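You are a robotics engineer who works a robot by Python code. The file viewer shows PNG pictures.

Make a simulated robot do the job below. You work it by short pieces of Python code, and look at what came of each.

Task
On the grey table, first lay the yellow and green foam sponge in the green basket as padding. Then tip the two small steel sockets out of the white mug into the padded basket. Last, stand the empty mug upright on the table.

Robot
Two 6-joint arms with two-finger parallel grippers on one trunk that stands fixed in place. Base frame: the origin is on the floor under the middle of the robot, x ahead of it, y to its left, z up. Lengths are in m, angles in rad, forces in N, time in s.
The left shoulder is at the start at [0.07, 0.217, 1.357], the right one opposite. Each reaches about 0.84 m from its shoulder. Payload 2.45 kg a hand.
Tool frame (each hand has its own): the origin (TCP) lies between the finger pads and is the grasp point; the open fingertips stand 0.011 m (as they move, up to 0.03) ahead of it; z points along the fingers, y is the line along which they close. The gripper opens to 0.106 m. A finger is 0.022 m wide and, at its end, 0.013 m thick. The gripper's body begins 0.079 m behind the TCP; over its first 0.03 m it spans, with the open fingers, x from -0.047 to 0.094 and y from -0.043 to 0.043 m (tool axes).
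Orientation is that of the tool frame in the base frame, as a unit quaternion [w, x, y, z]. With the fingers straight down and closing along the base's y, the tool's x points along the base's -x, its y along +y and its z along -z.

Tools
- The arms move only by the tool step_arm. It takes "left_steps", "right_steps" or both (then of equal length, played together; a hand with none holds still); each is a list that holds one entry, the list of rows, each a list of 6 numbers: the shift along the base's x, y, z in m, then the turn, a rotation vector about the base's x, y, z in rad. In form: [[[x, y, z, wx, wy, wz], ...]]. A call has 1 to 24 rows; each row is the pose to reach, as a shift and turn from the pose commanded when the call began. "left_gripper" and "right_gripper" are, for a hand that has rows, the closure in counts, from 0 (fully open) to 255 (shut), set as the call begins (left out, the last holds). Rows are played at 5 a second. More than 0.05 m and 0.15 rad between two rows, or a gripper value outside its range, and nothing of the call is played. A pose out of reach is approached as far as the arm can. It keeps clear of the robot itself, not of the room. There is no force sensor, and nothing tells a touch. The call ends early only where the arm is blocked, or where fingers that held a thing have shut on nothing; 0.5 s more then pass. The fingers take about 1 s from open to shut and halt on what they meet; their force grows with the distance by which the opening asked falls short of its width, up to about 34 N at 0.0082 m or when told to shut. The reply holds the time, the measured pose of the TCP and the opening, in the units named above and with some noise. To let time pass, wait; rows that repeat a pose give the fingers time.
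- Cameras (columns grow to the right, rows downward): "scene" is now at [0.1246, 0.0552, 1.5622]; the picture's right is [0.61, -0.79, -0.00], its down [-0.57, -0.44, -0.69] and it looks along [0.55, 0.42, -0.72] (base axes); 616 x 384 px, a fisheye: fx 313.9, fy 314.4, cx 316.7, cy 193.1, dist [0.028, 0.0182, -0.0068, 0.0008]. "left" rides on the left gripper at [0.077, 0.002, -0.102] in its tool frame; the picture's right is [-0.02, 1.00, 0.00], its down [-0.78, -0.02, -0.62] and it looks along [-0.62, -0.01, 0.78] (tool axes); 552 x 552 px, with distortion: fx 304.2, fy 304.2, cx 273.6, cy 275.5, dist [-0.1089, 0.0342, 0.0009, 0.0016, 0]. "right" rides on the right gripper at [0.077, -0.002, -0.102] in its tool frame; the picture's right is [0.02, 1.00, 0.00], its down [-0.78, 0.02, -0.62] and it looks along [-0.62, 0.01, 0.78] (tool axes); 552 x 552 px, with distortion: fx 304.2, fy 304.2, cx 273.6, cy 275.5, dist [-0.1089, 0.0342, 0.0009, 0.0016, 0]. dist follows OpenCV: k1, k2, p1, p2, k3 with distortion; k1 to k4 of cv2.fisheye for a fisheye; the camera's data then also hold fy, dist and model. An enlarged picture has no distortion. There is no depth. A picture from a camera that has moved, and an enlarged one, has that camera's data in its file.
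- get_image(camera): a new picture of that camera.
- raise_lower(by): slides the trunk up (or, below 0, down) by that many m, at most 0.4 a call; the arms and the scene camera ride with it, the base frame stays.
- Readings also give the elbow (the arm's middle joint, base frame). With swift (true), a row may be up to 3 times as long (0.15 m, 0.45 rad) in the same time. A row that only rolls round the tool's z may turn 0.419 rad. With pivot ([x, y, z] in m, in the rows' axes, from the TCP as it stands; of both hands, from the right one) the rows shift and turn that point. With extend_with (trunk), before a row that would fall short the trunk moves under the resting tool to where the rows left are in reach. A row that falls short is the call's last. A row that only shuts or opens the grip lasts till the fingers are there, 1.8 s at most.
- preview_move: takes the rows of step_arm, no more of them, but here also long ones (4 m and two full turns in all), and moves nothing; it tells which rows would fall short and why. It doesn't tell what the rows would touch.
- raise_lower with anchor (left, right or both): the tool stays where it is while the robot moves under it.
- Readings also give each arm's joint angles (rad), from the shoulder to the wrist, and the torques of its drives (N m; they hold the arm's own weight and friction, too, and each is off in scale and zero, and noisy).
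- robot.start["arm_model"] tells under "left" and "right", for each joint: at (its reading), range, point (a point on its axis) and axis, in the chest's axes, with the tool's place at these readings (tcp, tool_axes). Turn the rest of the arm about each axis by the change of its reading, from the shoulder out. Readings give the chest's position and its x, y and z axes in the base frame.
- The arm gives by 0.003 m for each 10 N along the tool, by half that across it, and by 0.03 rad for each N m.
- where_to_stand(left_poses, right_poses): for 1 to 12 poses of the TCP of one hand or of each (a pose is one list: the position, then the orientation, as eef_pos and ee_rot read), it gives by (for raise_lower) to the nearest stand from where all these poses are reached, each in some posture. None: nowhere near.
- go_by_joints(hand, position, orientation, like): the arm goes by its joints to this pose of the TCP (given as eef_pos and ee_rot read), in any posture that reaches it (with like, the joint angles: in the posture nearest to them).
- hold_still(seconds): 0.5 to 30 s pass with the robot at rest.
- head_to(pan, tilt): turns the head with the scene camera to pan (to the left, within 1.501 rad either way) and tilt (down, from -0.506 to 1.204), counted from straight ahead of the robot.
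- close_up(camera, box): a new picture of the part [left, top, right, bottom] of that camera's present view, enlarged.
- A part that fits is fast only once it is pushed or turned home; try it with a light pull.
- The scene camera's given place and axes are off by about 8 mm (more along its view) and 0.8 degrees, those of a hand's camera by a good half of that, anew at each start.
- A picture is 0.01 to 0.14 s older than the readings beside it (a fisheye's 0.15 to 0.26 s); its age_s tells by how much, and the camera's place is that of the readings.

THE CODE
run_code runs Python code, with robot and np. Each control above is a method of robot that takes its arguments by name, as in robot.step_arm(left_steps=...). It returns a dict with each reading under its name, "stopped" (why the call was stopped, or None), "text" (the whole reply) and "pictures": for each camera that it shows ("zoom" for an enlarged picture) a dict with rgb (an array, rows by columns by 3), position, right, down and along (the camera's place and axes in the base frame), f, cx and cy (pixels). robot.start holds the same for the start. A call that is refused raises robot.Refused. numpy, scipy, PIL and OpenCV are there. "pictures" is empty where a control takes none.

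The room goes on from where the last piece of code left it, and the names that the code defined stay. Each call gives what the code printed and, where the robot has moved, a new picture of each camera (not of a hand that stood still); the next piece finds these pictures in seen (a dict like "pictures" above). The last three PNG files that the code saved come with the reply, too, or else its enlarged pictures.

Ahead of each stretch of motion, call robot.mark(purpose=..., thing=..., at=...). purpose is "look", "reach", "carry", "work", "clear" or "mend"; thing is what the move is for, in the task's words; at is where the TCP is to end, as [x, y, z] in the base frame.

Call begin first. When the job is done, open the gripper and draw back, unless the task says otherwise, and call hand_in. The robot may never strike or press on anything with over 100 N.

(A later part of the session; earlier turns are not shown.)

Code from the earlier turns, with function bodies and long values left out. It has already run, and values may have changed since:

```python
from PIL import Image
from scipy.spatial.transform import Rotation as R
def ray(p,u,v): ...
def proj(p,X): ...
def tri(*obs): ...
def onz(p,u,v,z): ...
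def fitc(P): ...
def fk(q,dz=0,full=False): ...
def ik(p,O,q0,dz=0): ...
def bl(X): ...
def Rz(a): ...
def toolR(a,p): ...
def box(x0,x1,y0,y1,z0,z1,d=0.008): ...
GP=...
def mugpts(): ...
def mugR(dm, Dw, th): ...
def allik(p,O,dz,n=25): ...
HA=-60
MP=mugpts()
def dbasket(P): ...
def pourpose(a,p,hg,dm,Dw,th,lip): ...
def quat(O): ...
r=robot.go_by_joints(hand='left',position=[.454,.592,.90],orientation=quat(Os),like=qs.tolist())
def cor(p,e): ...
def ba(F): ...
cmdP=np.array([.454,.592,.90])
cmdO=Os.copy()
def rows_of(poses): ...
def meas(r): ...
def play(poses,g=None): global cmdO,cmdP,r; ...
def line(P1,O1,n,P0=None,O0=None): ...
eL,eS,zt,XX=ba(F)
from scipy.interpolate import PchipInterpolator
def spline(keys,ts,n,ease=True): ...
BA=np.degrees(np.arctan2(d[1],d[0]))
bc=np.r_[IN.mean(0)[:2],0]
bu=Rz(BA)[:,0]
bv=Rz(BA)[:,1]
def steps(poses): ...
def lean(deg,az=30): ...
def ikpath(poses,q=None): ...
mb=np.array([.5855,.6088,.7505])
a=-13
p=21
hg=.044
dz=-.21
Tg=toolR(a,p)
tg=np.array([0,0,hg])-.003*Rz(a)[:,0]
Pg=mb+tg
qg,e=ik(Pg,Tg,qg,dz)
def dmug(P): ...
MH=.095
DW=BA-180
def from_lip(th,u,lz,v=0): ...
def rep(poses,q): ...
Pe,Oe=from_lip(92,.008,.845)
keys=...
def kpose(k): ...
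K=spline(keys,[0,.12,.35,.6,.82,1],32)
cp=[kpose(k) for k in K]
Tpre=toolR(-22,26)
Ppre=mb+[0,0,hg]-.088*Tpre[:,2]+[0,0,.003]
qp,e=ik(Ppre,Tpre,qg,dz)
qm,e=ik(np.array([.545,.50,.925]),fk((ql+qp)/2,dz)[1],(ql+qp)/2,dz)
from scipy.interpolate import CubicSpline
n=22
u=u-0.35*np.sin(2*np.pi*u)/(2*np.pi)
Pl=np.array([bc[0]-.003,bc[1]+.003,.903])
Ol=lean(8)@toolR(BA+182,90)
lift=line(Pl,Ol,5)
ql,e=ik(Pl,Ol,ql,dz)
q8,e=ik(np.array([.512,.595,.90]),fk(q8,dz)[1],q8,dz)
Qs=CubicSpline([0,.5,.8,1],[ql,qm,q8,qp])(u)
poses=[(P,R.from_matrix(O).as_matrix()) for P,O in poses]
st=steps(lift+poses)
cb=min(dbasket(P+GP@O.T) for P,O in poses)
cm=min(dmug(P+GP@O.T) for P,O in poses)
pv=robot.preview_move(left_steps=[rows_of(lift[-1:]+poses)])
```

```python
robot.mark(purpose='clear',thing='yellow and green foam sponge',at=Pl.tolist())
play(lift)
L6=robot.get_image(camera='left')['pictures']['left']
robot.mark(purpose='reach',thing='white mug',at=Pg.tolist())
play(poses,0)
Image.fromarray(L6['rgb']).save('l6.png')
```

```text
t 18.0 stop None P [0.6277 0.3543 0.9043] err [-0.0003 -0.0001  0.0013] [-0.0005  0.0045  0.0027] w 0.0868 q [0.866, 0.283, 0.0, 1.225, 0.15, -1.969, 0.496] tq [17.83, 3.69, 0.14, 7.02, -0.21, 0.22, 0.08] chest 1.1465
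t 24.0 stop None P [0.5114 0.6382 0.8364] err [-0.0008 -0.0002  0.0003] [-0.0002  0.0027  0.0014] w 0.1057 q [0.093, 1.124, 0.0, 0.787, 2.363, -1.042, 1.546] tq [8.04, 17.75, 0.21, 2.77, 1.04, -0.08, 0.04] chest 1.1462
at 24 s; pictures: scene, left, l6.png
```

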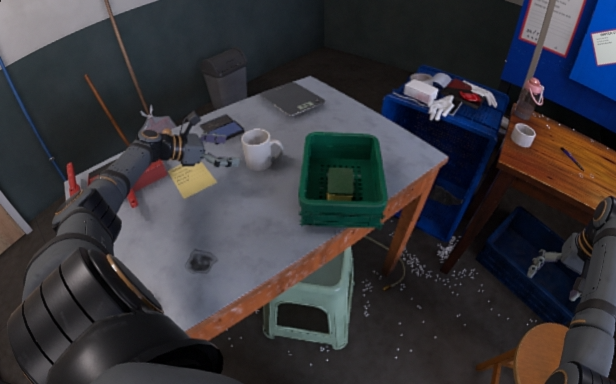

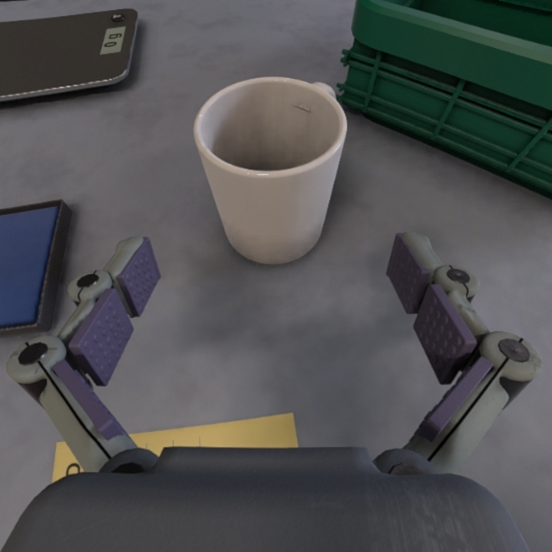

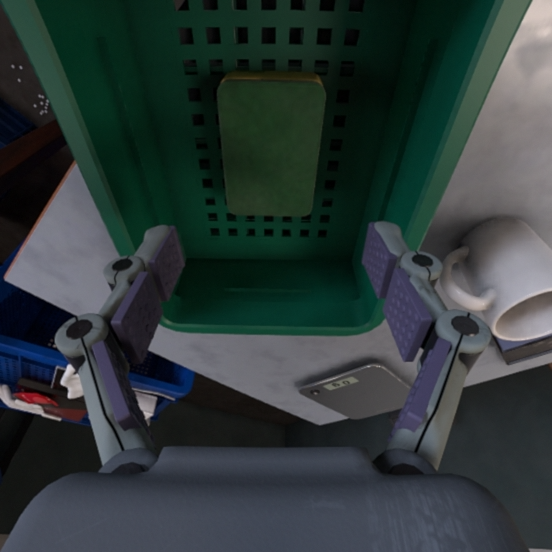

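```python
L7=seen['left'];Lc=cor(L7,eL)
for z in(.84,.845,.85):print(z,fitc([onz(Lc,*q,z) for q in[(194,127),(273,76),(347,122),(265,176),(215,92),(328,92)]]))
print(onz(Lc,272,265,.752))
print('sponge',bl(np.array([onz(cor(L6,eL),*q,.795) for q in[(217,80),(327,82),(312,217),(227,216)]])))
print('far rim',bl(np.array([onz(cor(L6,eL),*q,.85) for q in[(270,327),(270,336)]])),bl(onz(cor(L6,eL),270,259,.767)))
W=robot.close_up(camera='scene',box=[100,90,300,220])['pictures']['zoom']
ap=[]
for t in np.arange(1,9)/8:
    t=.5-.5*np.cos(np.pi*t);T=toolR(-22+(a+22)*t,26+(p-26)*t)
    ap.append((mb+[0,0,hg]+(1-t)*(-.088*T[:,2]+[0,0,.003])-t*.003*Rz(a)[:,0],T))
print(robot.preview_move(left_steps=[rows_of(ap)])['text'],ikpath(ap))
```

```text
0.84 (array([0.5952, 0.605 ]), np.float64(0.04254227467706884), array([0.0421, 0.0424, 0.0427, 0.0427, 0.0431, 0.0424]))
0.845 (array([0.5889, 0.6073]), np.float64(0.04061879660744307), array([0.0402, 0.0404, 0.0407, 0.0407, 0.0412, 0.0405]))
0.85 (array([0.5826, 0.6097]), np.float64(0.038695318537821696), array([0.0383, 0.0385, 0.0388, 0.0388, 0.0392, 0.0386]))
[0.5533 0.6231 0.752 ]
sponge [[-0.0488 -0.0306  0.795 ]
 [-0.0487  0.0339  0.795 ]
 [ 0.0484  0.0346  0.795 ]
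 [ 0.049  -0.0331  0.795 ]]
far rim [[0.1221 0.0029 0.85  ]
 [0.1361 0.0029 0.85  ]] [0.1217 0.0009 0.767 ]
every row is in reach (array([[ 0.1643,  1.0874,  0.    ,  0.7381,  2.2938, -1.0648,  1.5477],
       [ 0.1689,  1.0677,  0.    ,  0.7478,  2.2881, -1.033 ,  1.5507],
       [ 0.1854,  1.0351,  0.    ,  0.7533,  2.2719, -0.9905,  1.5538],
       [ 0.2168,  0.9931,  0.    ,  0.7467,  2.2448, -0.9473,  1.5538],
       [ 0.2593,  0.9486,  0.    ,  0.7252,  2.2132, -0.911 ,  1.5481],
       [ 0.3037,  0.9098,  0.    ,  0.6943,  2.1856, -0.8853,  1.5366],
       [ 0.3379,  0.8836,  0.    ,  0.6661,  2.1678, -0.8708,  1.5246],
       [ 0.3509,  0.8743,  0.    ,  0.6546,  2.1617, -0.8662,  1.5193]]), np.float64(2.0706334838680497e-06))
at 24 s; pictures: scene, 046_zoom.png
```

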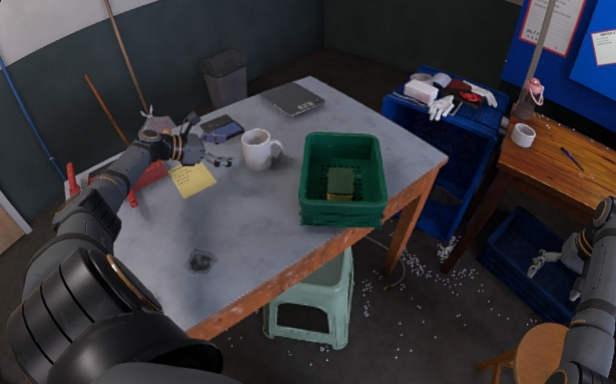

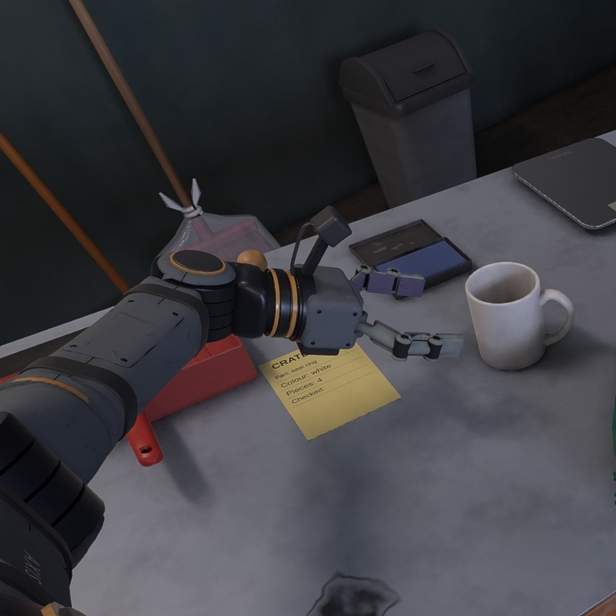

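```python
play(ap)
W=robot.close_up(camera='scene',box=[180,100,300,200])['pictures']['zoom']
```

```text
t 26.1 stop None P [0.5815 0.6082 0.7935] err [-0.0011 -0.0013 -0.001 ] [-0.0052 -0.0007 -0.0029] w 0.1057 q [0.307, 0.89, 0.0, 0.702, 2.196, -0.852, 1.529] tq [10.27, 15.1, 0.21, 5.54, 0.96, 0.05, 0.12] chest 1.1462
at 26 s; pictures: scene, left, 050_zoom.png
```

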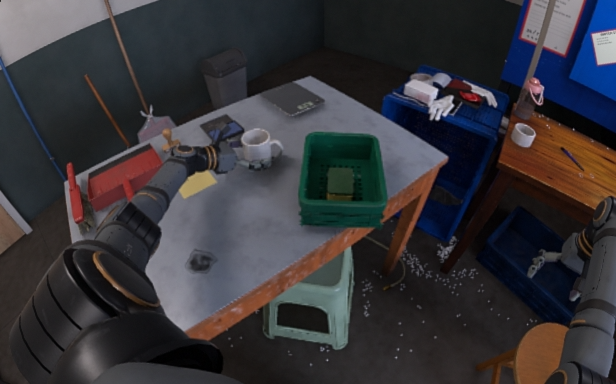

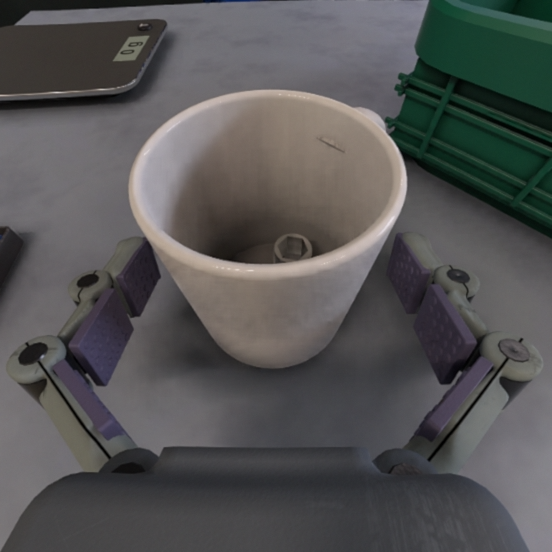

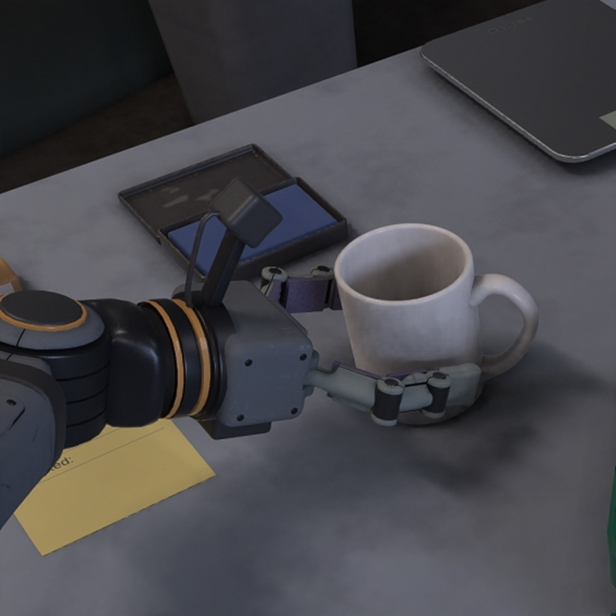

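```python
play([(cmdP,cmdO)],98)
Pgm,Ogm=meas(r)
```

```text
t 27.0 stop None P [0.5815 0.6083 0.7938] err [-0.0011 -0.0012 -0.0007] [ 0.0015  0.0041 -0.001 ] w 0.0772 q [0.302, 0.894, 0.0, 0.71, 2.185, -0.846, 1.539] tq [9.53, 15.64, 0.28, 5.46, 0.98, -0.04, 0.1] chest 1.1462
at 27 s; pictures: scene, left
```

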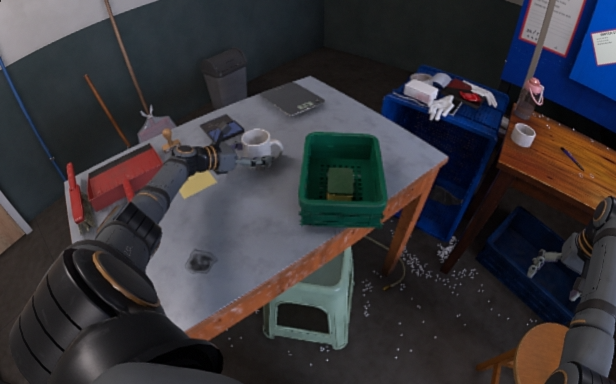

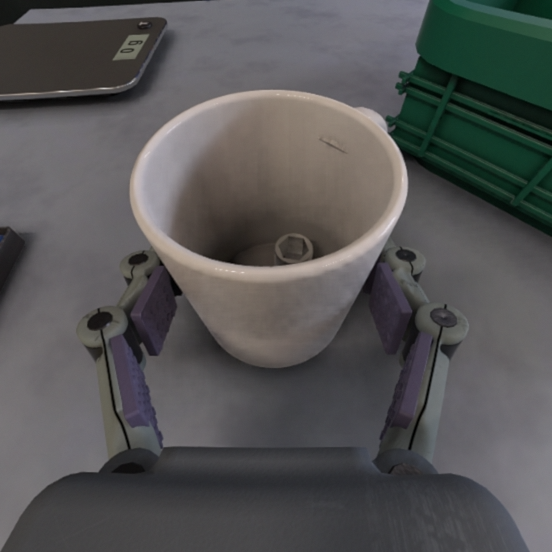

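```python
L8=seen['left']
for z in(.844,.846,.848):print(z,fitc([onz(cor(L8,eL),*q,z) for q in[(130,190),(272,89),(408,185),(265,280)]]))
MH=.096
keys=[[*Pg,0,0,-60],[Pg[0]-.002,Pg[1]-.006,.86,-3,2,-60],[.595,.53,.942,-30,22,-55],[.618,.445,.958,-70,48,-42],[.641,.395,.952,-100,64,-26]]
u=np.arange(1,25)/24;u=u-0.4*np.sin(2*np.pi*u)/(2*np.pi)
K=PchipInterpolator([0,.14,.43,.75,1],np.array(keys))(u)
cp=[kpose(k) for k in K];st=steps(cp);print(st)
Qs=rep(cp,np.array(r['left_joint angles']))
pv=robot.preview_move(left_steps=[rows_of(cp)]);print(pv['text'])
if 'fall short' not in pv['text'] and st[0]<.05 and st[1]<.15:
    robot.mark(purpose='carry',thing='white mug',at=cp[-1][0].tolist())
    play(cp)
```

```text
0.844 (array([0.5888, 0.6066]), np.float64(0.04144631916475998), array([0.0414, 0.0415, 0.0414, 0.0415]))
0.846 (array([0.5864, 0.6071]), np.float64(0.04007439715213994), array([0.04  , 0.0401, 0.04  , 0.0401]))
0.848 (array([0.5839, 0.6076]), np.float64(0.03870247513951915), array([0.0387, 0.0387, 0.0387, 0.0388]))
(np.float64(0.022159707670772213), 0.15040458603843093)
ikerr 1.1226787100770112e-05
[0.5818 0.6092 0.8077] [ 0.3   0.91  0.    0.73  2.18 -0.84  1.57] tilt 0 grip 0.085 mug 0.062 low 0.764 arm 0.284 elb [0.15 0.45 0.98]
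[0.5812 0.6084 0.8211] [ 0.26  0.94  0.    0.8   2.19 -0.82  1.62] tilt 0 grip 0.085 mug 0.062 low 0.777 arm 0.291 elb [0.14 0.46 0.98]
[0.5808 0.6072 0.8349] [ 0.23  0.97  0.    0.86  2.19 -0.81  1.65] tilt 1 grip 0.084 mug 0.061 low 0.79 arm 0.296 elb [0.14 0.46 0.99]
[0.5806 0.6053 0.8489] [ 0.21  1.01  0.    0.9   2.19 -0.81  1.69] tilt 1 grip 0.083 mug 0.059 low 0.804 arm 0.3 elb [0.13 0.47 1.  ]
[0.5806 0.603  0.8625] [ 0.19  1.04  0.    0.94  2.19 -0.81  1.71] tilt 2 grip 0.083 mug 0.059 low 0.817 arm 0.304 elb [0.13 0.47 1.  ]
[0.5812 0.5978 0.8769] [ 0.19  1.07  0.    0.98  2.18 -0.83  1.74] tilt 4 grip 0.082 mug 0.059 low 0.831 arm 0.308 elb [0.12 0.48 1.01]
[0.5828 0.5887 0.8927] [ 0.2   1.09  0.    1.02  2.14 -0.87  1.75] tilt 6 grip 0.081 mug 0.057 low 0.845 arm 0.311 elb [0.12 0.48 1.02]
[0.5853 0.5757 0.9089] [ 0.23  1.11  0.    1.05  2.07 -0.93  1.75] tilt 10 grip 0.078 mug 0.055 low 0.859 arm 0.313 elb [0.13 0.48 1.02]
[0.5885 0.5598 0.924 ] [ 0.29  1.1   0.    1.06  1.98 -1.02  1.74] tilt 14 grip 0.075 mug 0.055 low 0.872 arm 0.315 elb [0.14 0.48 1.03]
[0.5922 0.5427 0.936 ] [ 0.38  1.08  0.    1.07  1.87 -1.12  1.7 ] tilt 18 grip 0.073 mug 0.054 low 0.882 arm 0.315 elb [0.15 0.48 1.03]
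[0.5957 0.5269 0.943 ] [ 0.46  1.03  0.    1.06  1.77 -1.23  1.64] tilt 23 grip 0.07 mug 0.053 low 0.888 arm 0.313 elb [0.16 0.47 1.02]
[0.5994 0.5112 0.9476] [ 0.55  0.99  0.    1.05  1.66 -1.34  1.56] tilt 28 grip 0.067 mug 0.051 low 0.891 arm 0.304 elb [0.18 0.46 1.02]
[0.6033 0.4951 0.9516] [ 0.64  0.93  0.    1.03  1.55 -1.44  1.47] tilt 32 grip 0.064 mug 0.047 low 0.894 arm 0.294 elb [0.2  0.46 1.02]
[0.6075 0.4793 0.9547] [ 0.72  0.88  0.    1.01  1.44 -1.54  1.37] tilt 37 grip 0.061 mug 0.046 low 0.897 arm 0.284 elb [0.22 0.45 1.02]
[0.6116 0.4646 0.9568] [ 0.79  0.82  0.    1.    1.34 -1.62  1.27] tilt 42 grip 0.059 mug 0.047 low 0.899 arm 0.274 elb [0.23 0.43 1.02]
[0.6157 0.4516 0.9578] [ 0.84  0.77  0.    0.98  1.24 -1.68  1.18] tilt 46 grip 0.058 mug 0.047 low 0.899 arm 0.266 elb [0.25 0.42 1.03]
[0.6196 0.4405 0.958 ] [ 0.88  0.73  0.    0.97  1.16 -1.73  1.09] tilt 49 grip 0.057 mug 0.046 low 0.897 arm 0.259 elb [0.26 0.41 1.03]
[0.6234 0.431  0.9577] [ 0.92  0.69  0.    0.97  1.08 -1.76  1.02] tilt 52 grip 0.057 mug 0.045 low 0.894 arm 0.253 elb [0.27 0.41 1.03]
[0.6269 0.4227 0.9572] [ 0.95  0.65  0.    0.96  1.   -1.79  0.95] tilt 55 grip 0.057 mug 0.044 low 0.892 arm 0.248 elb [0.28 0.4  1.03]
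[0.6301 0.4156 0.9564] [ 0.97  0.62  0.    0.96  0.94 -1.81  0.9 ] tilt 57 grip 0.057 mug 0.044 low 0.89 arm 0.244 elb [0.29 0.39 1.03]
[0.6331 0.4095 0.9555] [ 0.99  0.59  0.    0.95  0.87 -1.83  0.85] tilt 59 grip 0.057 mug 0.044 low 0.888 arm 0.241 elb [0.29 0.38 1.04]
[0.6359 0.4041 0.9545] [ 1.    0.56  0.    0.95  0.82 -1.84  0.81] tilt 61 grip 0.057 mug 0.044 low 0.887 arm 0.238 elb [0.3  0.38 1.04]
[0.6385 0.3994 0.9533] [ 1.01  0.54  0.    0.95  0.77 -1.85  0.77] tilt 63 grip 0.057 mug 0.044 low 0.885 arm 0.236 elb [0.3  0.37 1.04]
[0.641 0.395 0.952] [ 1.02  0.52  0.    0.95  0.72 -1.86  0.73] tilt 64 grip 0.058 mug 0.044 low 0.884 arm 0.234 elb [0.31 0.36 1.04]
every row is in reach
at 27 s; pictures: scene
```

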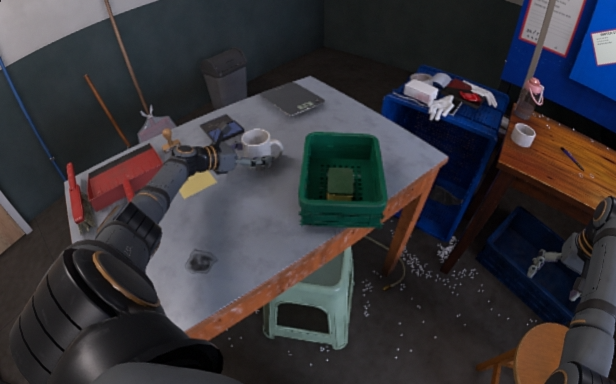

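```python
u=np.arange(1,25)/24;u=u-0.35*np.sin(2*np.pi*u)/(2*np.pi)
K=PchipInterpolator([0,.14,.43,.75,1],np.array(keys))(u)
cp=[kpose(k) for k in K];st=steps(cp);print(st)
robot.mark(purpose='carry',thing='white mug',at=cp[-1][0].tolist())
play(cp)
W=robot.close_up(camera='scene',box=[280,60,400,230])['pictures']['zoom']
```

```text
(np.float64(0.021471843409110344), 0.14530726620833373)
t 32.5 stop None P [0.6416 0.3939 0.953 ] err [ 0.0006 -0.0011  0.001 ] [ 0.0001  0.0005 -0.0023] w 0.0772 q [1.002, 0.524, 0.0, 0.995, 0.735, -1.878, 0.752] tq [19.61, 5.9, 0.24, 8.37, 0.75, 0.47, 0.07] chest 1.1466
at 32 s; pictures: scene, left, 057_zoom.png
```

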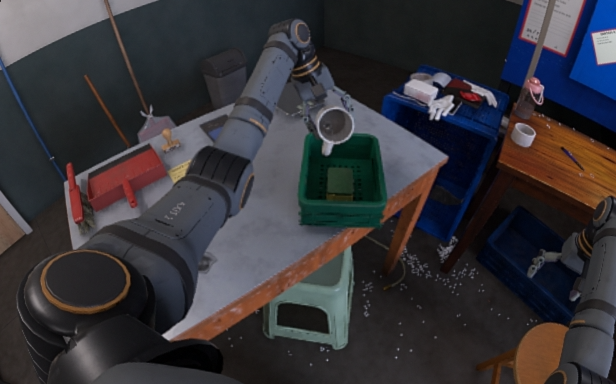

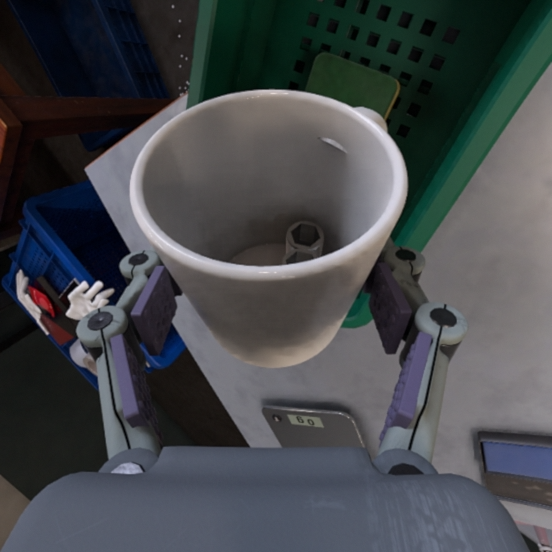

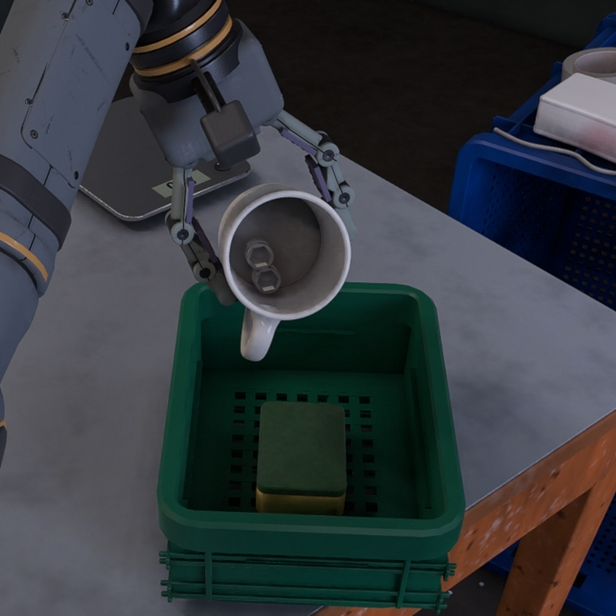

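```python
GP=np.r_[box(-.047,.047,-.043,.043,-.26,-.079,.012),box(.047,.094,-.02,.02,-.109,-.085,.004),box(.047,.115,-.02,.02,-.16,-.109,.004),box(-.013,.013,.04,.069,-.079,-.01,.004),box(-.013,.013,-.069,-.04,-.079,-.01,.004),box(-.011,.011,.04,.056,-.01,.022),box(-.011,.011,-.056,-.04,-.01,.022)]
MP=[]
for z in np.linspace(0,MH,25):
    for t in np.linspace(0,2*np.pi,48,endpoint=False):
        rr=.0375+.0027*z/MH;MP.append([rr*np.cos(t),rr*np.sin(t),z])
for t in np.linspace(-np.pi/2,np.pi/2,20):
    for y in(-.007,.007): MP.append(Rz(HA)@[.04+.037*np.cos(t),y,.055+.036*np.sin(t)])
MP=np.array(MP)
PK=np.array([[90,.006,.838],[97,.011,.821],[104,.014,.812],[110,.019,.811],[116,.027,.813],[122,.034,.815],[128,.040,.821],[134,.042,.832]])
pp=[from_lip(*x) for x in PK]
Pe,Oe=from_lip(*PK[1])
keys2=[keys[-1],[.662,.381,.934,-120,76,-10],[*from_lip(88,.005,.842)[0],DW-a+1,88,-1],[*Pe,DW-a,97,0]]
K=spline(keys2,[0,.35,.7,1],14)
cp2=[kpose(k) for k in K];print(steps(cp2))
Qs=rep(cp2+pp[2:],np.array(r['left_joint angles']))
print(robot.preview_move(left_steps=[rows_of(cp2+pp[2:])])['text'])
```

```text
(np.float64(0.02060630764661457), 0.09958093844652305)
ikerr 5.016237294796372e-06
[0.6429 0.3931 0.9517] [ 1.03  0.5   0.    0.94  0.67 -1.87  0.71] tilt 65 grip 0.059 mug 0.044 low 0.883 arm 0.233 elb [0.31 0.36 1.04]
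[0.6454 0.3908 0.9508] [ 1.04  0.48  0.    0.94  0.62 -1.87  0.68] tilt 66 grip 0.06 mug 0.045 low 0.883 arm 0.232 elb [0.31 0.35 1.04]
[0.6487 0.3878 0.9489] [ 1.05  0.45  0.    0.94  0.55 -1.88  0.64] tilt 68 grip 0.06 mug 0.044 low 0.881 arm 0.231 elb [0.32 0.35 1.04]
[0.653  0.3844 0.9451] [ 1.06  0.41  0.    0.94  0.46 -1.87  0.59] tilt 71 grip 0.061 mug 0.043 low 0.878 arm 0.228 elb [0.32 0.34 1.04]
[0.6582 0.3817 0.939 ] [ 1.05  0.38  0.    0.95  0.36 -1.86  0.54] tilt 74 grip 0.059 mug 0.04 low 0.873 arm 0.224 elb [0.32 0.33 1.04]
[0.6642 0.3811 0.9304] [ 1.04  0.34  0.    0.97  0.26 -1.82  0.49] tilt 77 grip 0.054 mug 0.035 low 0.866 arm 0.219 elb [0.33 0.32 1.03]
[0.6715 0.3822 0.9127] [ 1.    0.31  0.    0.97  0.17 -1.76  0.45] tilt 81 grip 0.042 mug 0.026 low 0.85 arm 0.208 elb [0.32 0.31 1.02]
[0.6776 0.3836 0.8931] [ 0.95  0.28  0.    0.99  0.09 -1.69  0.42] tilt 85 grip 0.032 mug 0.023 low 0.832 arm 0.196 elb [0.32 0.3  1.01]
[0.6794 0.3841 0.882 ] [ 0.9   0.27  0.    1.05  0.05 -1.64  0.42] tilt 89 grip 0.028 mug 0.019 low 0.821 arm 0.185 elb [0.31 0.3  0.99]
[0.6794 0.3841 0.8764] [ 0.85  0.26  0.    1.1   0.02 -1.61  0.43] tilt 91 grip 0.028 mug 0.018 low 0.815 arm 0.178 elb [0.3  0.29 0.98]
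[0.6792 0.384  0.8728] [ 0.82  0.26  0.    1.15  0.   -1.59  0.44] tilt 94 grip 0.028 mug 0.016 low 0.811 arm 0.172 elb [0.3  0.29 0.97]
[0.679  0.3838 0.8709] [ 0.79  0.26  0.    1.18 -0.01 -1.57  0.45] tilt 95 grip 0.027 mug 0.016 low 0.809 arm 0.169 elb [0.29 0.29 0.97]
[0.6788 0.3837 0.8702] [ 0.77  0.25  0.    1.2  -0.02 -1.56  0.45] tilt 96 grip 0.026 mug 0.015 low 0.808 arm 0.167 elb [0.29 0.29 0.96]
[0.6785 0.3835 0.87  ] [ 0.76  0.25  0.    1.22 -0.03 -1.55  0.45] tilt 97 grip 0.026 mug 0.015 low 0.808 arm 0.166 elb [0.29 0.29 0.96]
[0.6758 0.3816 0.8663] [ 0.65  0.24  0.    1.34 -0.09 -1.46  0.48] tilt 104 grip 0.021 mug 0.014 low 0.803 arm 0.155 elb [0.27 0.29 0.94]
[0.675  0.3811 0.8692] [ 0.58  0.23  0.    1.42 -0.15 -1.39  0.51] tilt 110 grip 0.022 mug 0.013 low 0.806 arm 0.15 elb [0.25 0.28 0.92]
[0.6764 0.3821 0.8744] [ 0.53  0.22  0.    1.48 -0.22 -1.3   0.53] tilt 116 grip 0.019 mug 0.01 low 0.81 arm 0.147 elb [0.24 0.28 0.91]
[0.6768 0.3823 0.879 ] [ 0.47  0.2   0.    1.53 -0.29 -1.21  0.57] tilt 122 grip 0.01 mug 0.017 low 0.815 arm 0.141 elb [0.23 0.28 0.9 ]
[0.6761 0.3819 0.8869] [ 0.42  0.19  0.    1.57 -0.38 -1.12  0.6 ] tilt 128 grip 0.003 mug 0.022 low 0.821 arm 0.136 elb [0.22 0.27 0.89]
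[0.672  0.3791 0.8991] [ 0.37  0.17  0.    1.62 -0.47 -1.04  0.64] tilt 134 grip 0.0 mug 0.023 low 0.832 arm 0.135 elb [0.2  0.27 0.88]
every row is in reach
at 32 s; pictures: scene
```

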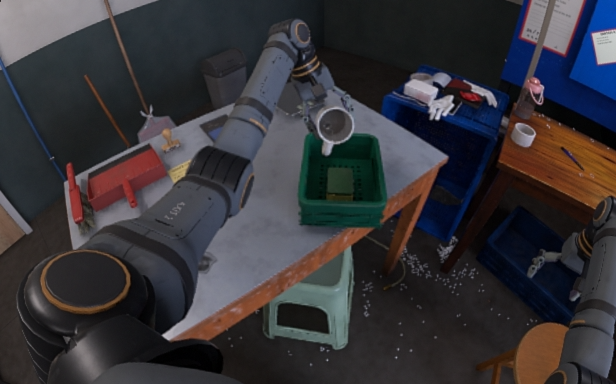

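```python
robot.mark(purpose='work',thing='white mug',at=pp[4][0].tolist())
play(cp2)
W=robot.close_up(camera='scene',box=[280,100,400,230])['pictures']['zoom']
```

```text
t 36.3 stop None P [0.6782 0.3837 0.8692] err [-0.0003  0.0002 -0.0008] [-0.0057  0.0016 -0.0042] w 0.0772 q [0.742, 0.262, 0.0, 1.257, -0.014, -1.569, 0.456] tq [19.54, 4.6, 0.24, 9.26, -0.53, 0.95, 0.05] chest 1.1466
at 36 s; pictures: scene, left, 062_zoom.png
```

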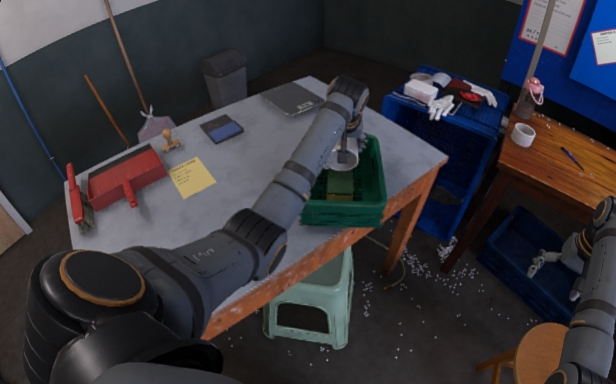

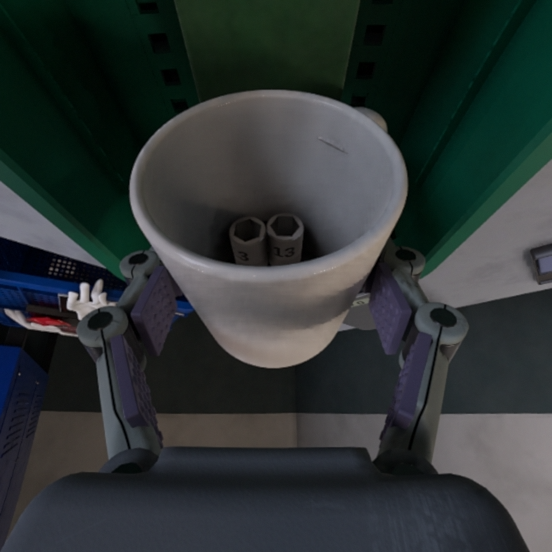

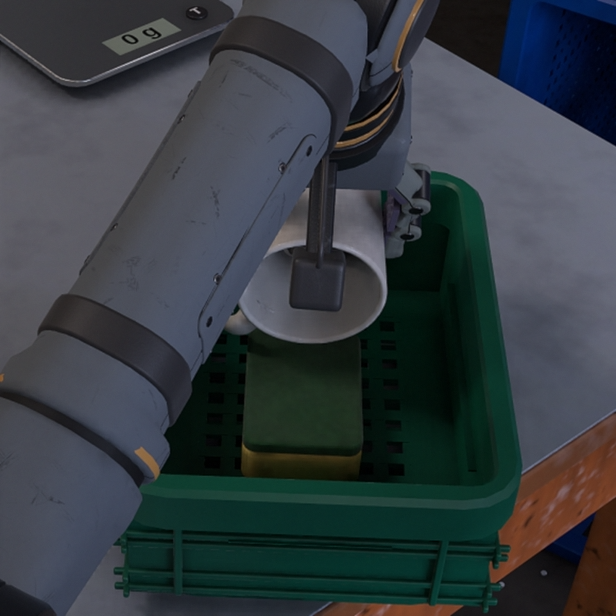

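```python
PK=np.array([[97,.011,.821],[104,.014,.810],[110,.018,.809],[116,.026,.812],[122,.035,.816],[128,.042,.828],[134,.044,.845]])
fP=PchipInterpolator(PK[:,0],PK)
p3=[from_lip(*fP(th)) for th in np.r_[99,101,102.5,np.linspace(104,117,16)]]
rep(p3[3::3],np.array(r['left_joint angles']))
play(p3)
W=robot.close_up(camera='scene',box=[280,100,400,230])['pictures']['zoom']
```

```text
ikerr 2.5473638714201324e-06
[0.6758 0.3816 0.8643] [ 0.65  0.24  0.    1.34 -0.09 -1.46  0.49] tilt 104 grip 0.02 mug 0.014 low 0.801 arm 0.154 elb [0.27 0.29 0.94]
[0.6749 0.3811 0.8654] [ 0.62  0.23  0.    1.38 -0.12 -1.43  0.5 ] tilt 107 grip 0.02 mug 0.014 low 0.802 arm 0.152 elb [0.26 0.29 0.93]
[0.6743 0.3807 0.8667] [ 0.59  0.23  0.    1.42 -0.14 -1.4   0.51] tilt 109 grip 0.021 mug 0.014 low 0.803 arm 0.15 elb [0.25 0.28 0.92]
[0.6743 0.3807 0.8687] [ 0.56  0.22  0.    1.45 -0.17 -1.36  0.52] tilt 112 grip 0.021 mug 0.013 low 0.805 arm 0.148 elb [0.25 0.28 0.92]
[0.6751 0.3812 0.8716] [ 0.54  0.22  0.    1.47 -0.2  -1.33  0.53] tilt 114 grip 0.019 mug 0.011 low 0.807 arm 0.147 elb [0.24 0.28 0.91]
[0.6759 0.3818 0.8745] [ 0.52  0.21  0.    1.49 -0.23 -1.29  0.54] tilt 117 grip 0.016 mug 0.011 low 0.81 arm 0.145 elb [0.24 0.28 0.91]
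t 40.4 stop None P [0.6755 0.3824 0.8754] err [-0.0004  0.0006  0.0009] [-0.0016 -0.0002 -0.0023] w 0.0772 q [0.503, 0.222, 0.0, 1.525, -0.22, -1.304, 0.538] tq [16.67, 3.67, 0.27, 10.11, -1.04, 1.37, 0.13] chest 1.1451
at 40 s; pictures: scene, left, 065_zoom.png
```

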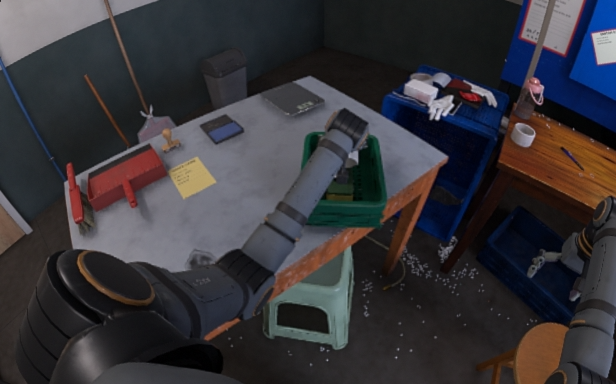

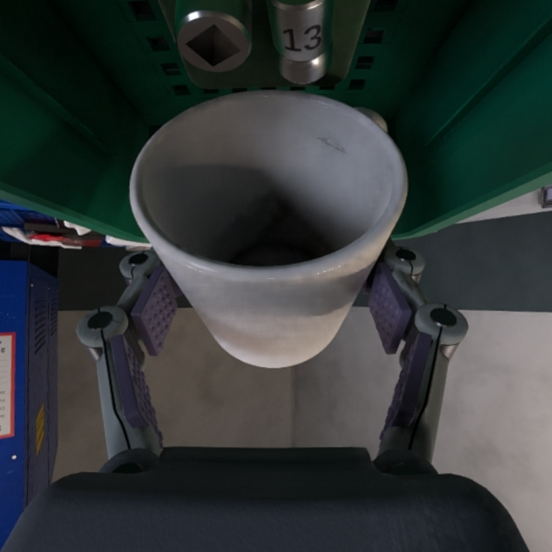

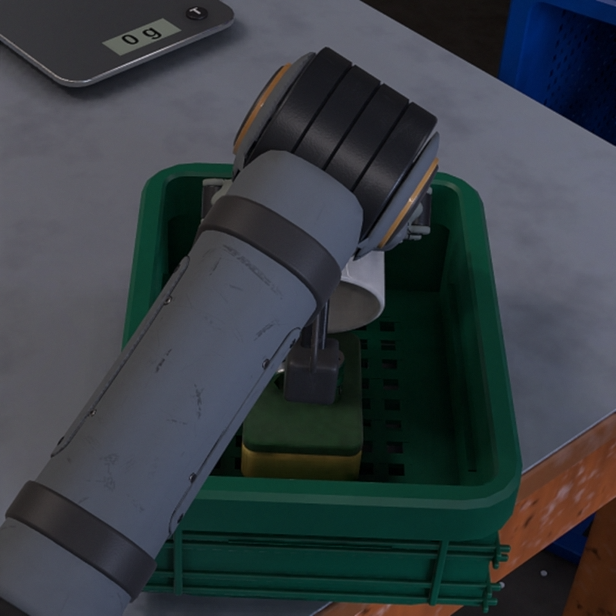

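```python
Lc=cor(seen['left'],eL);print('socket top',bl(onz(Lc,214,45,.833)),bl(onz(Lc,214,72,.833)),'lying end',bl(onz(Lc,303,82,.805)))
k0=[*cmdP,DW-a,117,0]
keys3=[k0,[cmdP[0]-.002,cmdP[1]-.001,.928,DW-a,109,0],[.657,.381,.955,-120,84,-10],[.62,.44,.958,-72,49,-41],[.595,.53,.942,-30,22,-55],[Pg[0]-.001,Pg[1]-.007,.865,-3,2,-60],[*Pg,0,0,-60]]
f=PchipInterpolator([0,.08,.25,.5,.7,.9,1],np.array(keys3));tt=np.linspace(0,1,400);dense=[kpose(k) for k in f(tt)]
cost=np.r_[0,np.cumsum([max(np.linalg.norm(b[0]-a_[0])/.026,R.from_matrix(b[1]@a_[1].T).magnitude()/.135) for a_,b in zip(dense,dense[1:])])];print(cost[-1])
sA=np.cumsum(np.r_[.5,.8,np.ones(20)*1.04,.9,.6])
pA=[kpose(k) for k in f(np.interp(sA,cost,tt))];print(steps(pA))
rep(pA,np.array(r['left_joint angles']))
print(robot.preview_move(left_steps=[rows_of(pA)])['text'])
```

```text
socket top [-0.0167 -0.0099  0.833 ] [-0.0086 -0.0116  0.833 ] lying end [0.0331 0.0134 0.805 ]
26.476202108073295
(np.float64(0.025536836953624797), 0.14040475926655893)
ikerr 3.2881088346276726e-06
[0.6758 0.3815 0.8875] [ 0.55  0.22  0.    1.5  -0.21 -1.34  0.52] tilt 116 grip 0.03 mug 0.021 low 0.823 arm 0.155 elb [0.25 0.28 0.91]
[0.6752 0.3811 0.9083] [ 0.6   0.23  0.    1.5  -0.17 -1.43  0.49] tilt 113 grip 0.043 mug 0.024 low 0.844 arm 0.169 elb [0.26 0.28 0.93]
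[0.6732 0.3808 0.9324] [ 0.71  0.25  0.    1.45 -0.1  -1.58  0.46] tilt 107 grip 0.062 mug 0.036 low 0.869 arm 0.186 elb [0.28 0.29 0.95]
[0.6687 0.3808 0.9444] [ 0.8   0.28  0.    1.38  0.01 -1.7   0.46] tilt 99 grip 0.07 mug 0.043 low 0.88 arm 0.196 elb [0.29 0.3  0.97]
[0.6634 0.3809 0.9514] [ 0.87  0.32  0.    1.3   0.14 -1.78  0.49] tilt 92 grip 0.074 mug 0.047 low 0.886 arm 0.204 elb [0.3  0.31 0.99]
[0.6578 0.381  0.9548] [ 0.93  0.36  0.    1.21  0.26 -1.84  0.53] tilt 85 grip 0.074 mug 0.05 low 0.888 arm 0.212 elb [0.31 0.32 1.  ]
[0.652  0.3833 0.9559] [ 0.97  0.4   0.    1.13  0.39 -1.87  0.59] tilt 78 grip 0.071 mug 0.049 low 0.888 arm 0.219 elb [0.31 0.33 1.02]
[0.6462 0.3897 0.9566] [ 0.99  0.46  0.    1.07  0.53 -1.88  0.66] tilt 73 grip 0.068 mug 0.047 low 0.888 arm 0.226 elb [0.31 0.35 1.03]
[0.6405 0.3983 0.9571] [ 0.99  0.52  0.    1.03  0.67 -1.87  0.74] tilt 68 grip 0.064 mug 0.046 low 0.888 arm 0.232 elb [0.3  0.36 1.03]
[0.635  0.4081 0.9575] [ 0.98  0.57  0.    1.    0.81 -1.84  0.82] tilt 63 grip 0.06 mug 0.044 low 0.889 arm 0.238 elb [0.29 0.38 1.03]
[0.6297 0.4188 0.9578] [ 0.96  0.63  0.    0.98  0.93 -1.81  0.91] tilt 58 grip 0.058 mug 0.044 low 0.891 arm 0.245 elb [0.28 0.39 1.03]
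[0.6245 0.4298 0.9579] [ 0.92  0.68  0.    0.97  1.06 -1.77  1.01] tilt 53 grip 0.057 mug 0.045 low 0.894 arm 0.252 elb [0.27 0.4  1.03]
[0.6196 0.4409 0.958 ] [ 0.88  0.73  0.    0.97  1.17 -1.72  1.11] tilt 49 grip 0.057 mug 0.046 low 0.897 arm 0.259 elb [0.26 0.42 1.03]
[0.615  0.4532 0.9573] [ 0.83  0.78  0.    0.98  1.27 -1.66  1.21] tilt 44 grip 0.058 mug 0.046 low 0.898 arm 0.267 elb [0.24 0.43 1.03]
[0.6106 0.4673 0.9557] [ 0.77  0.84  0.    1.    1.38 -1.59  1.31] tilt 39 grip 0.059 mug 0.045 low 0.897 arm 0.276 elb [0.23 0.44 1.02]
[0.6064 0.4825 0.9534] [ 0.7   0.89  0.    1.01  1.48 -1.51  1.41] tilt 35 grip 0.061 mug 0.044 low 0.895 arm 0.286 elb [0.21 0.45 1.02]
[0.6023 0.4984 0.9503] [ 0.62  0.94  0.    1.03  1.58 -1.42  1.5 ] tilt 31 grip 0.064 mug 0.046 low 0.892 arm 0.297 elb [0.19 0.46 1.02]
[0.5984 0.5147 0.9465] [ 0.53  1.    0.    1.05  1.69 -1.31  1.58] tilt 26 grip 0.067 mug 0.05 low 0.89 arm 0.306 elb [0.18 0.47 1.02]
[0.5948 0.5311 0.9416] [ 0.44  1.05  0.    1.07  1.8  -1.2   1.66] tilt 22 grip 0.071 mug 0.053 low 0.886 arm 0.314 elb [0.16 0.47 1.02]
[0.5912 0.5479 0.9334] [ 0.35  1.09  0.    1.07  1.91 -1.09  1.72] tilt 17 grip 0.074 mug 0.055 low 0.88 arm 0.316 elb [0.14 0.48 1.03]
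[0.5877 0.5653 0.9207] [ 0.27  1.11  0.    1.06  2.02 -0.98  1.75] tilt 12 grip 0.077 mug 0.056 low 0.869 arm 0.315 elb [0.13 0.48 1.03]
[0.5844 0.583  0.9026] [ 0.2   1.11  0.    1.04  2.12 -0.88  1.76] tilt 7 grip 0.08 mug 0.057 low 0.854 arm 0.312 elb [0.13 0.48 1.02]
[0.5822 0.5959 0.8832] [ 0.18  1.08  0.    1.    2.18 -0.83  1.75] tilt 4 grip 0.082 mug 0.058 low 0.837 arm 0.308 elb [0.12 0.48 1.01]
[0.5816 0.6016 0.8687] [ 0.18  1.05  0.    0.96  2.19 -0.81  1.73] tilt 2 grip 0.082 mug 0.059 low 0.823 arm 0.304 elb [0.13 0.47 1.01]
every row is in reach
at 40 s; pictures: scene
```

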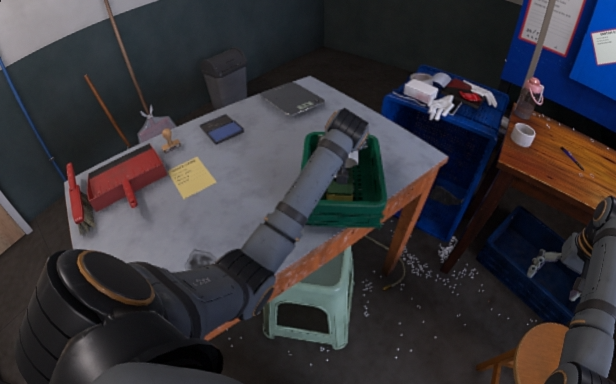

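```python
robot.mark(purpose='carry',thing='white mug',at=Pg.tolist())
play(pA)
W=robot.close_up(camera='scene',box=[295,130,395,230])['pictures']['zoom']
```

```text
t 46.3 stop None P [0.5805 0.6019 0.869 ] err [-0.0011  0.0003  0.0003] [-0.0009  0.0041  0.0007] w 0.0772 q [0.134, 1.082, 0.0, 1.002, 2.239, -0.784, 1.735] tq [10.45, 18.5, 0.3, 4.94, 1.48, 0.46, 0.14] chest 1.1459
at 46 s; pictures: scene, left, 070_zoom.png
```

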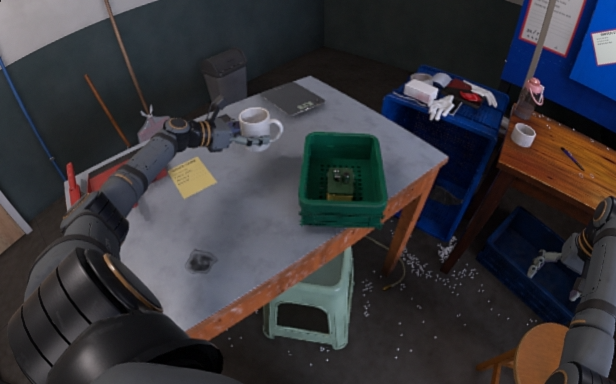

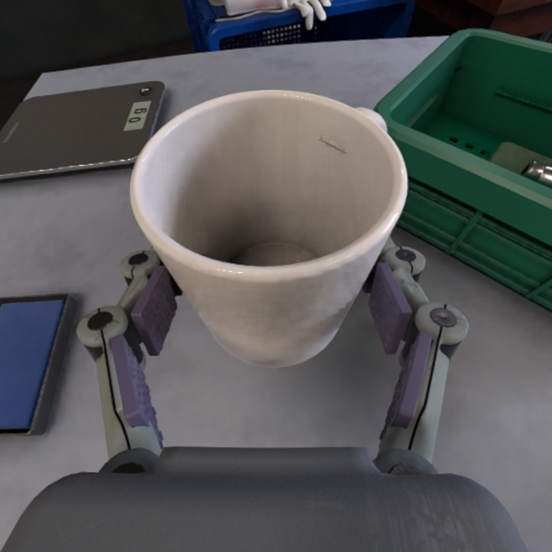

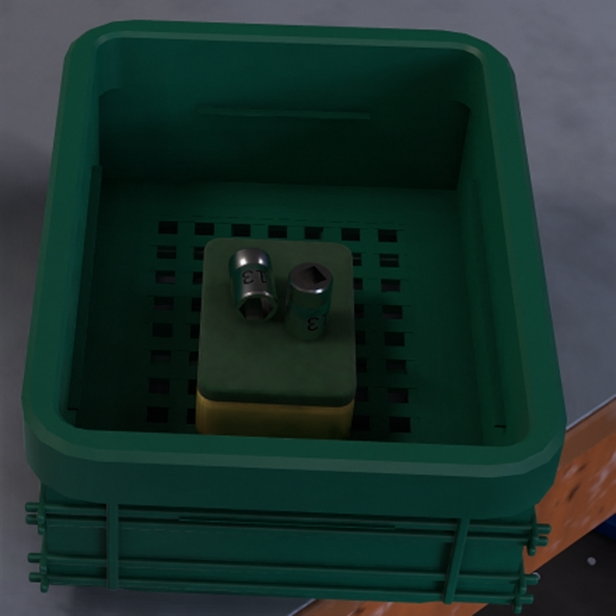

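```python
play(line(Pg-[0,0,.0008],Tg,7))
robot.mark(purpose='clear',thing='white mug',at=[.48,.645,.89])
play([(cmdP,cmdO)],0)
```

```text
t 48.0 stop None P [0.5822 0.6093 0.7944] err [-0.0004 -0.0002  0.0007] [ 0.0004  0.0042 -0.0066] w 0.0772 q [0.304, 0.894, 0.0, 0.709, 2.185, -0.85, 1.539] tq [11.29, 15.85, 0.22, 5.73, 1.46, 0.01, 0.06] chest 1.1459
t 48.9 stop None P [0.5819 0.6094 0.7944] err [-0.0007 -0.0001  0.0007] [-0.0018  0.0045 -0.0033] w 0.1055 q [0.309, 0.892, 0.0, 0.703, 2.182, -0.852, 1.539] tq [10.21, 15.19, 0.21, 5.42, 1.01, 0.01, 0.12] chest 1.1478
at 49 s; pictures: scene, left
```

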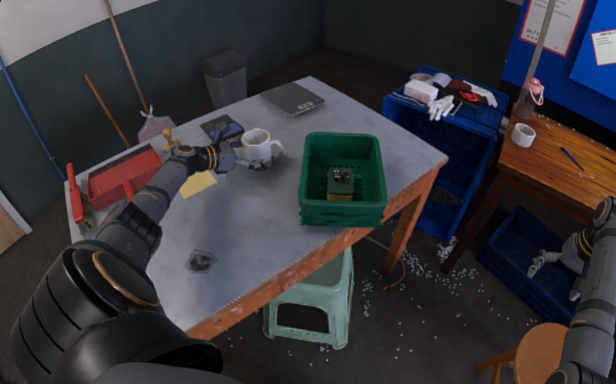

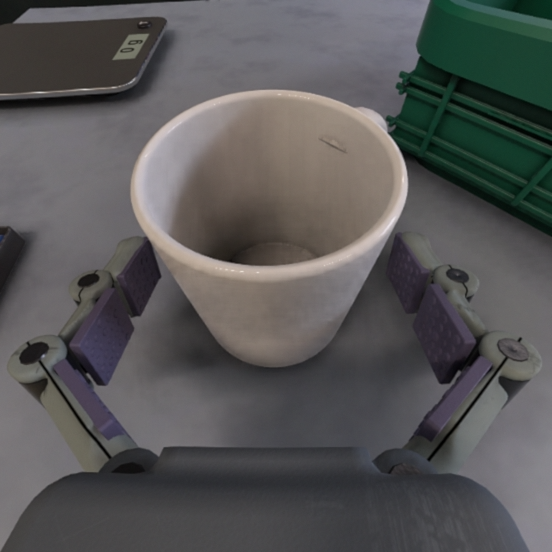

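```python
out=[]
for t in np.arange(1,10)/9:
    t=.5-.5*np.cos(np.pi*t);T=toolR(a-12*t,p+22*t)
    out.append((Pg-.135*t*T[:,2]+[0,0,.02*t*t],T))
Qs,e=ikpath(out);cm=min(dmug(P+(GP*[1,1,1]+np.where((abs(GP[:,1:2])>=.04)&(GP[:,2:3]>-.079),np.sign(GP[:,1:2])*.013,0)*[0,1,0])@O.T) for P,O in out)
print(Qs[-1],e,cm,out[-1][0])
pv=robot.preview_move(left_steps=[rows_of(out)]);print(pv['text'])
if 'fall short' not in pv['text'] and cm>.008:
    robot.mark(purpose='clear',thing='white mug',at=out[-1][0].tolist())
    play(out)
    W=robot.close_up(camera='scene',box=[225,100,400,235])['pictures']['zoom']
```

```text
[ 0.1093  1.3315  0.      0.921   2.0832 -1.1687  1.8898] 3.691353850964553e-06 0.01389980641933582 [0.4931 0.6512 0.9066]
every row is in reach
t 52.1 stop None P [0.4924 0.6502 0.9057] err [-0.0007 -0.001  -0.0009] [-0.0032  0.0018 -0.0002] w 0.1055 q [0.021, 1.379, 0.0, 0.949, 2.18, -1.127, 1.874] tq [8.1, 18.85, 0.24, 1.47, 0.83, 0.31, 0.14] chest 1.1478
at 52 s; pictures: scene, left, 077_zoom.png
```

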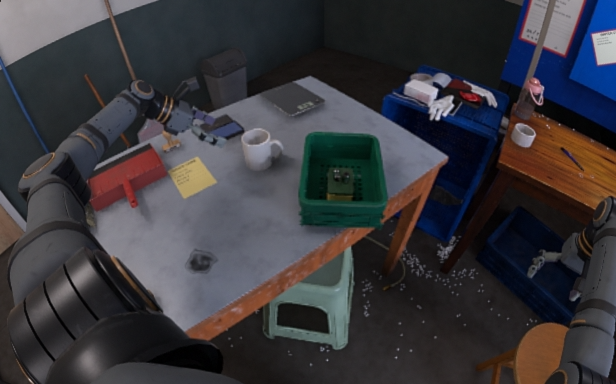

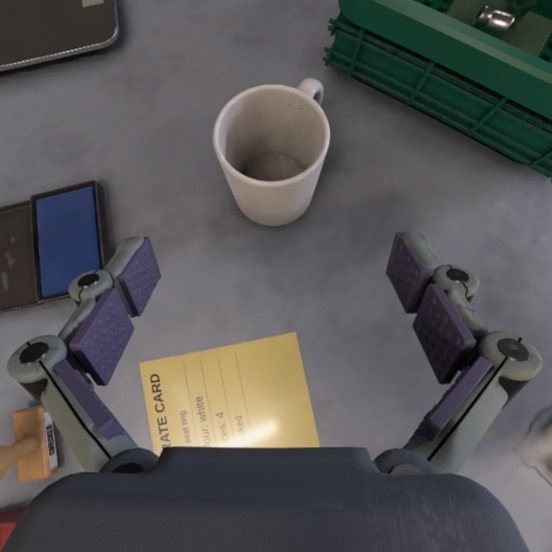

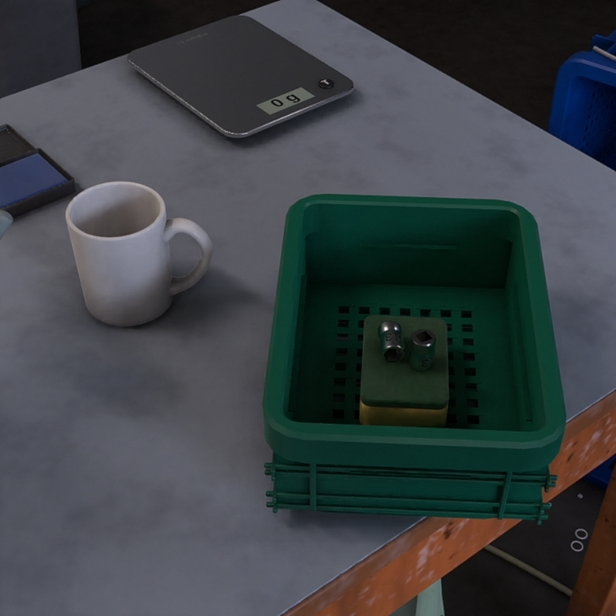

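Request:
hand_in()

```text
Handed in.
```

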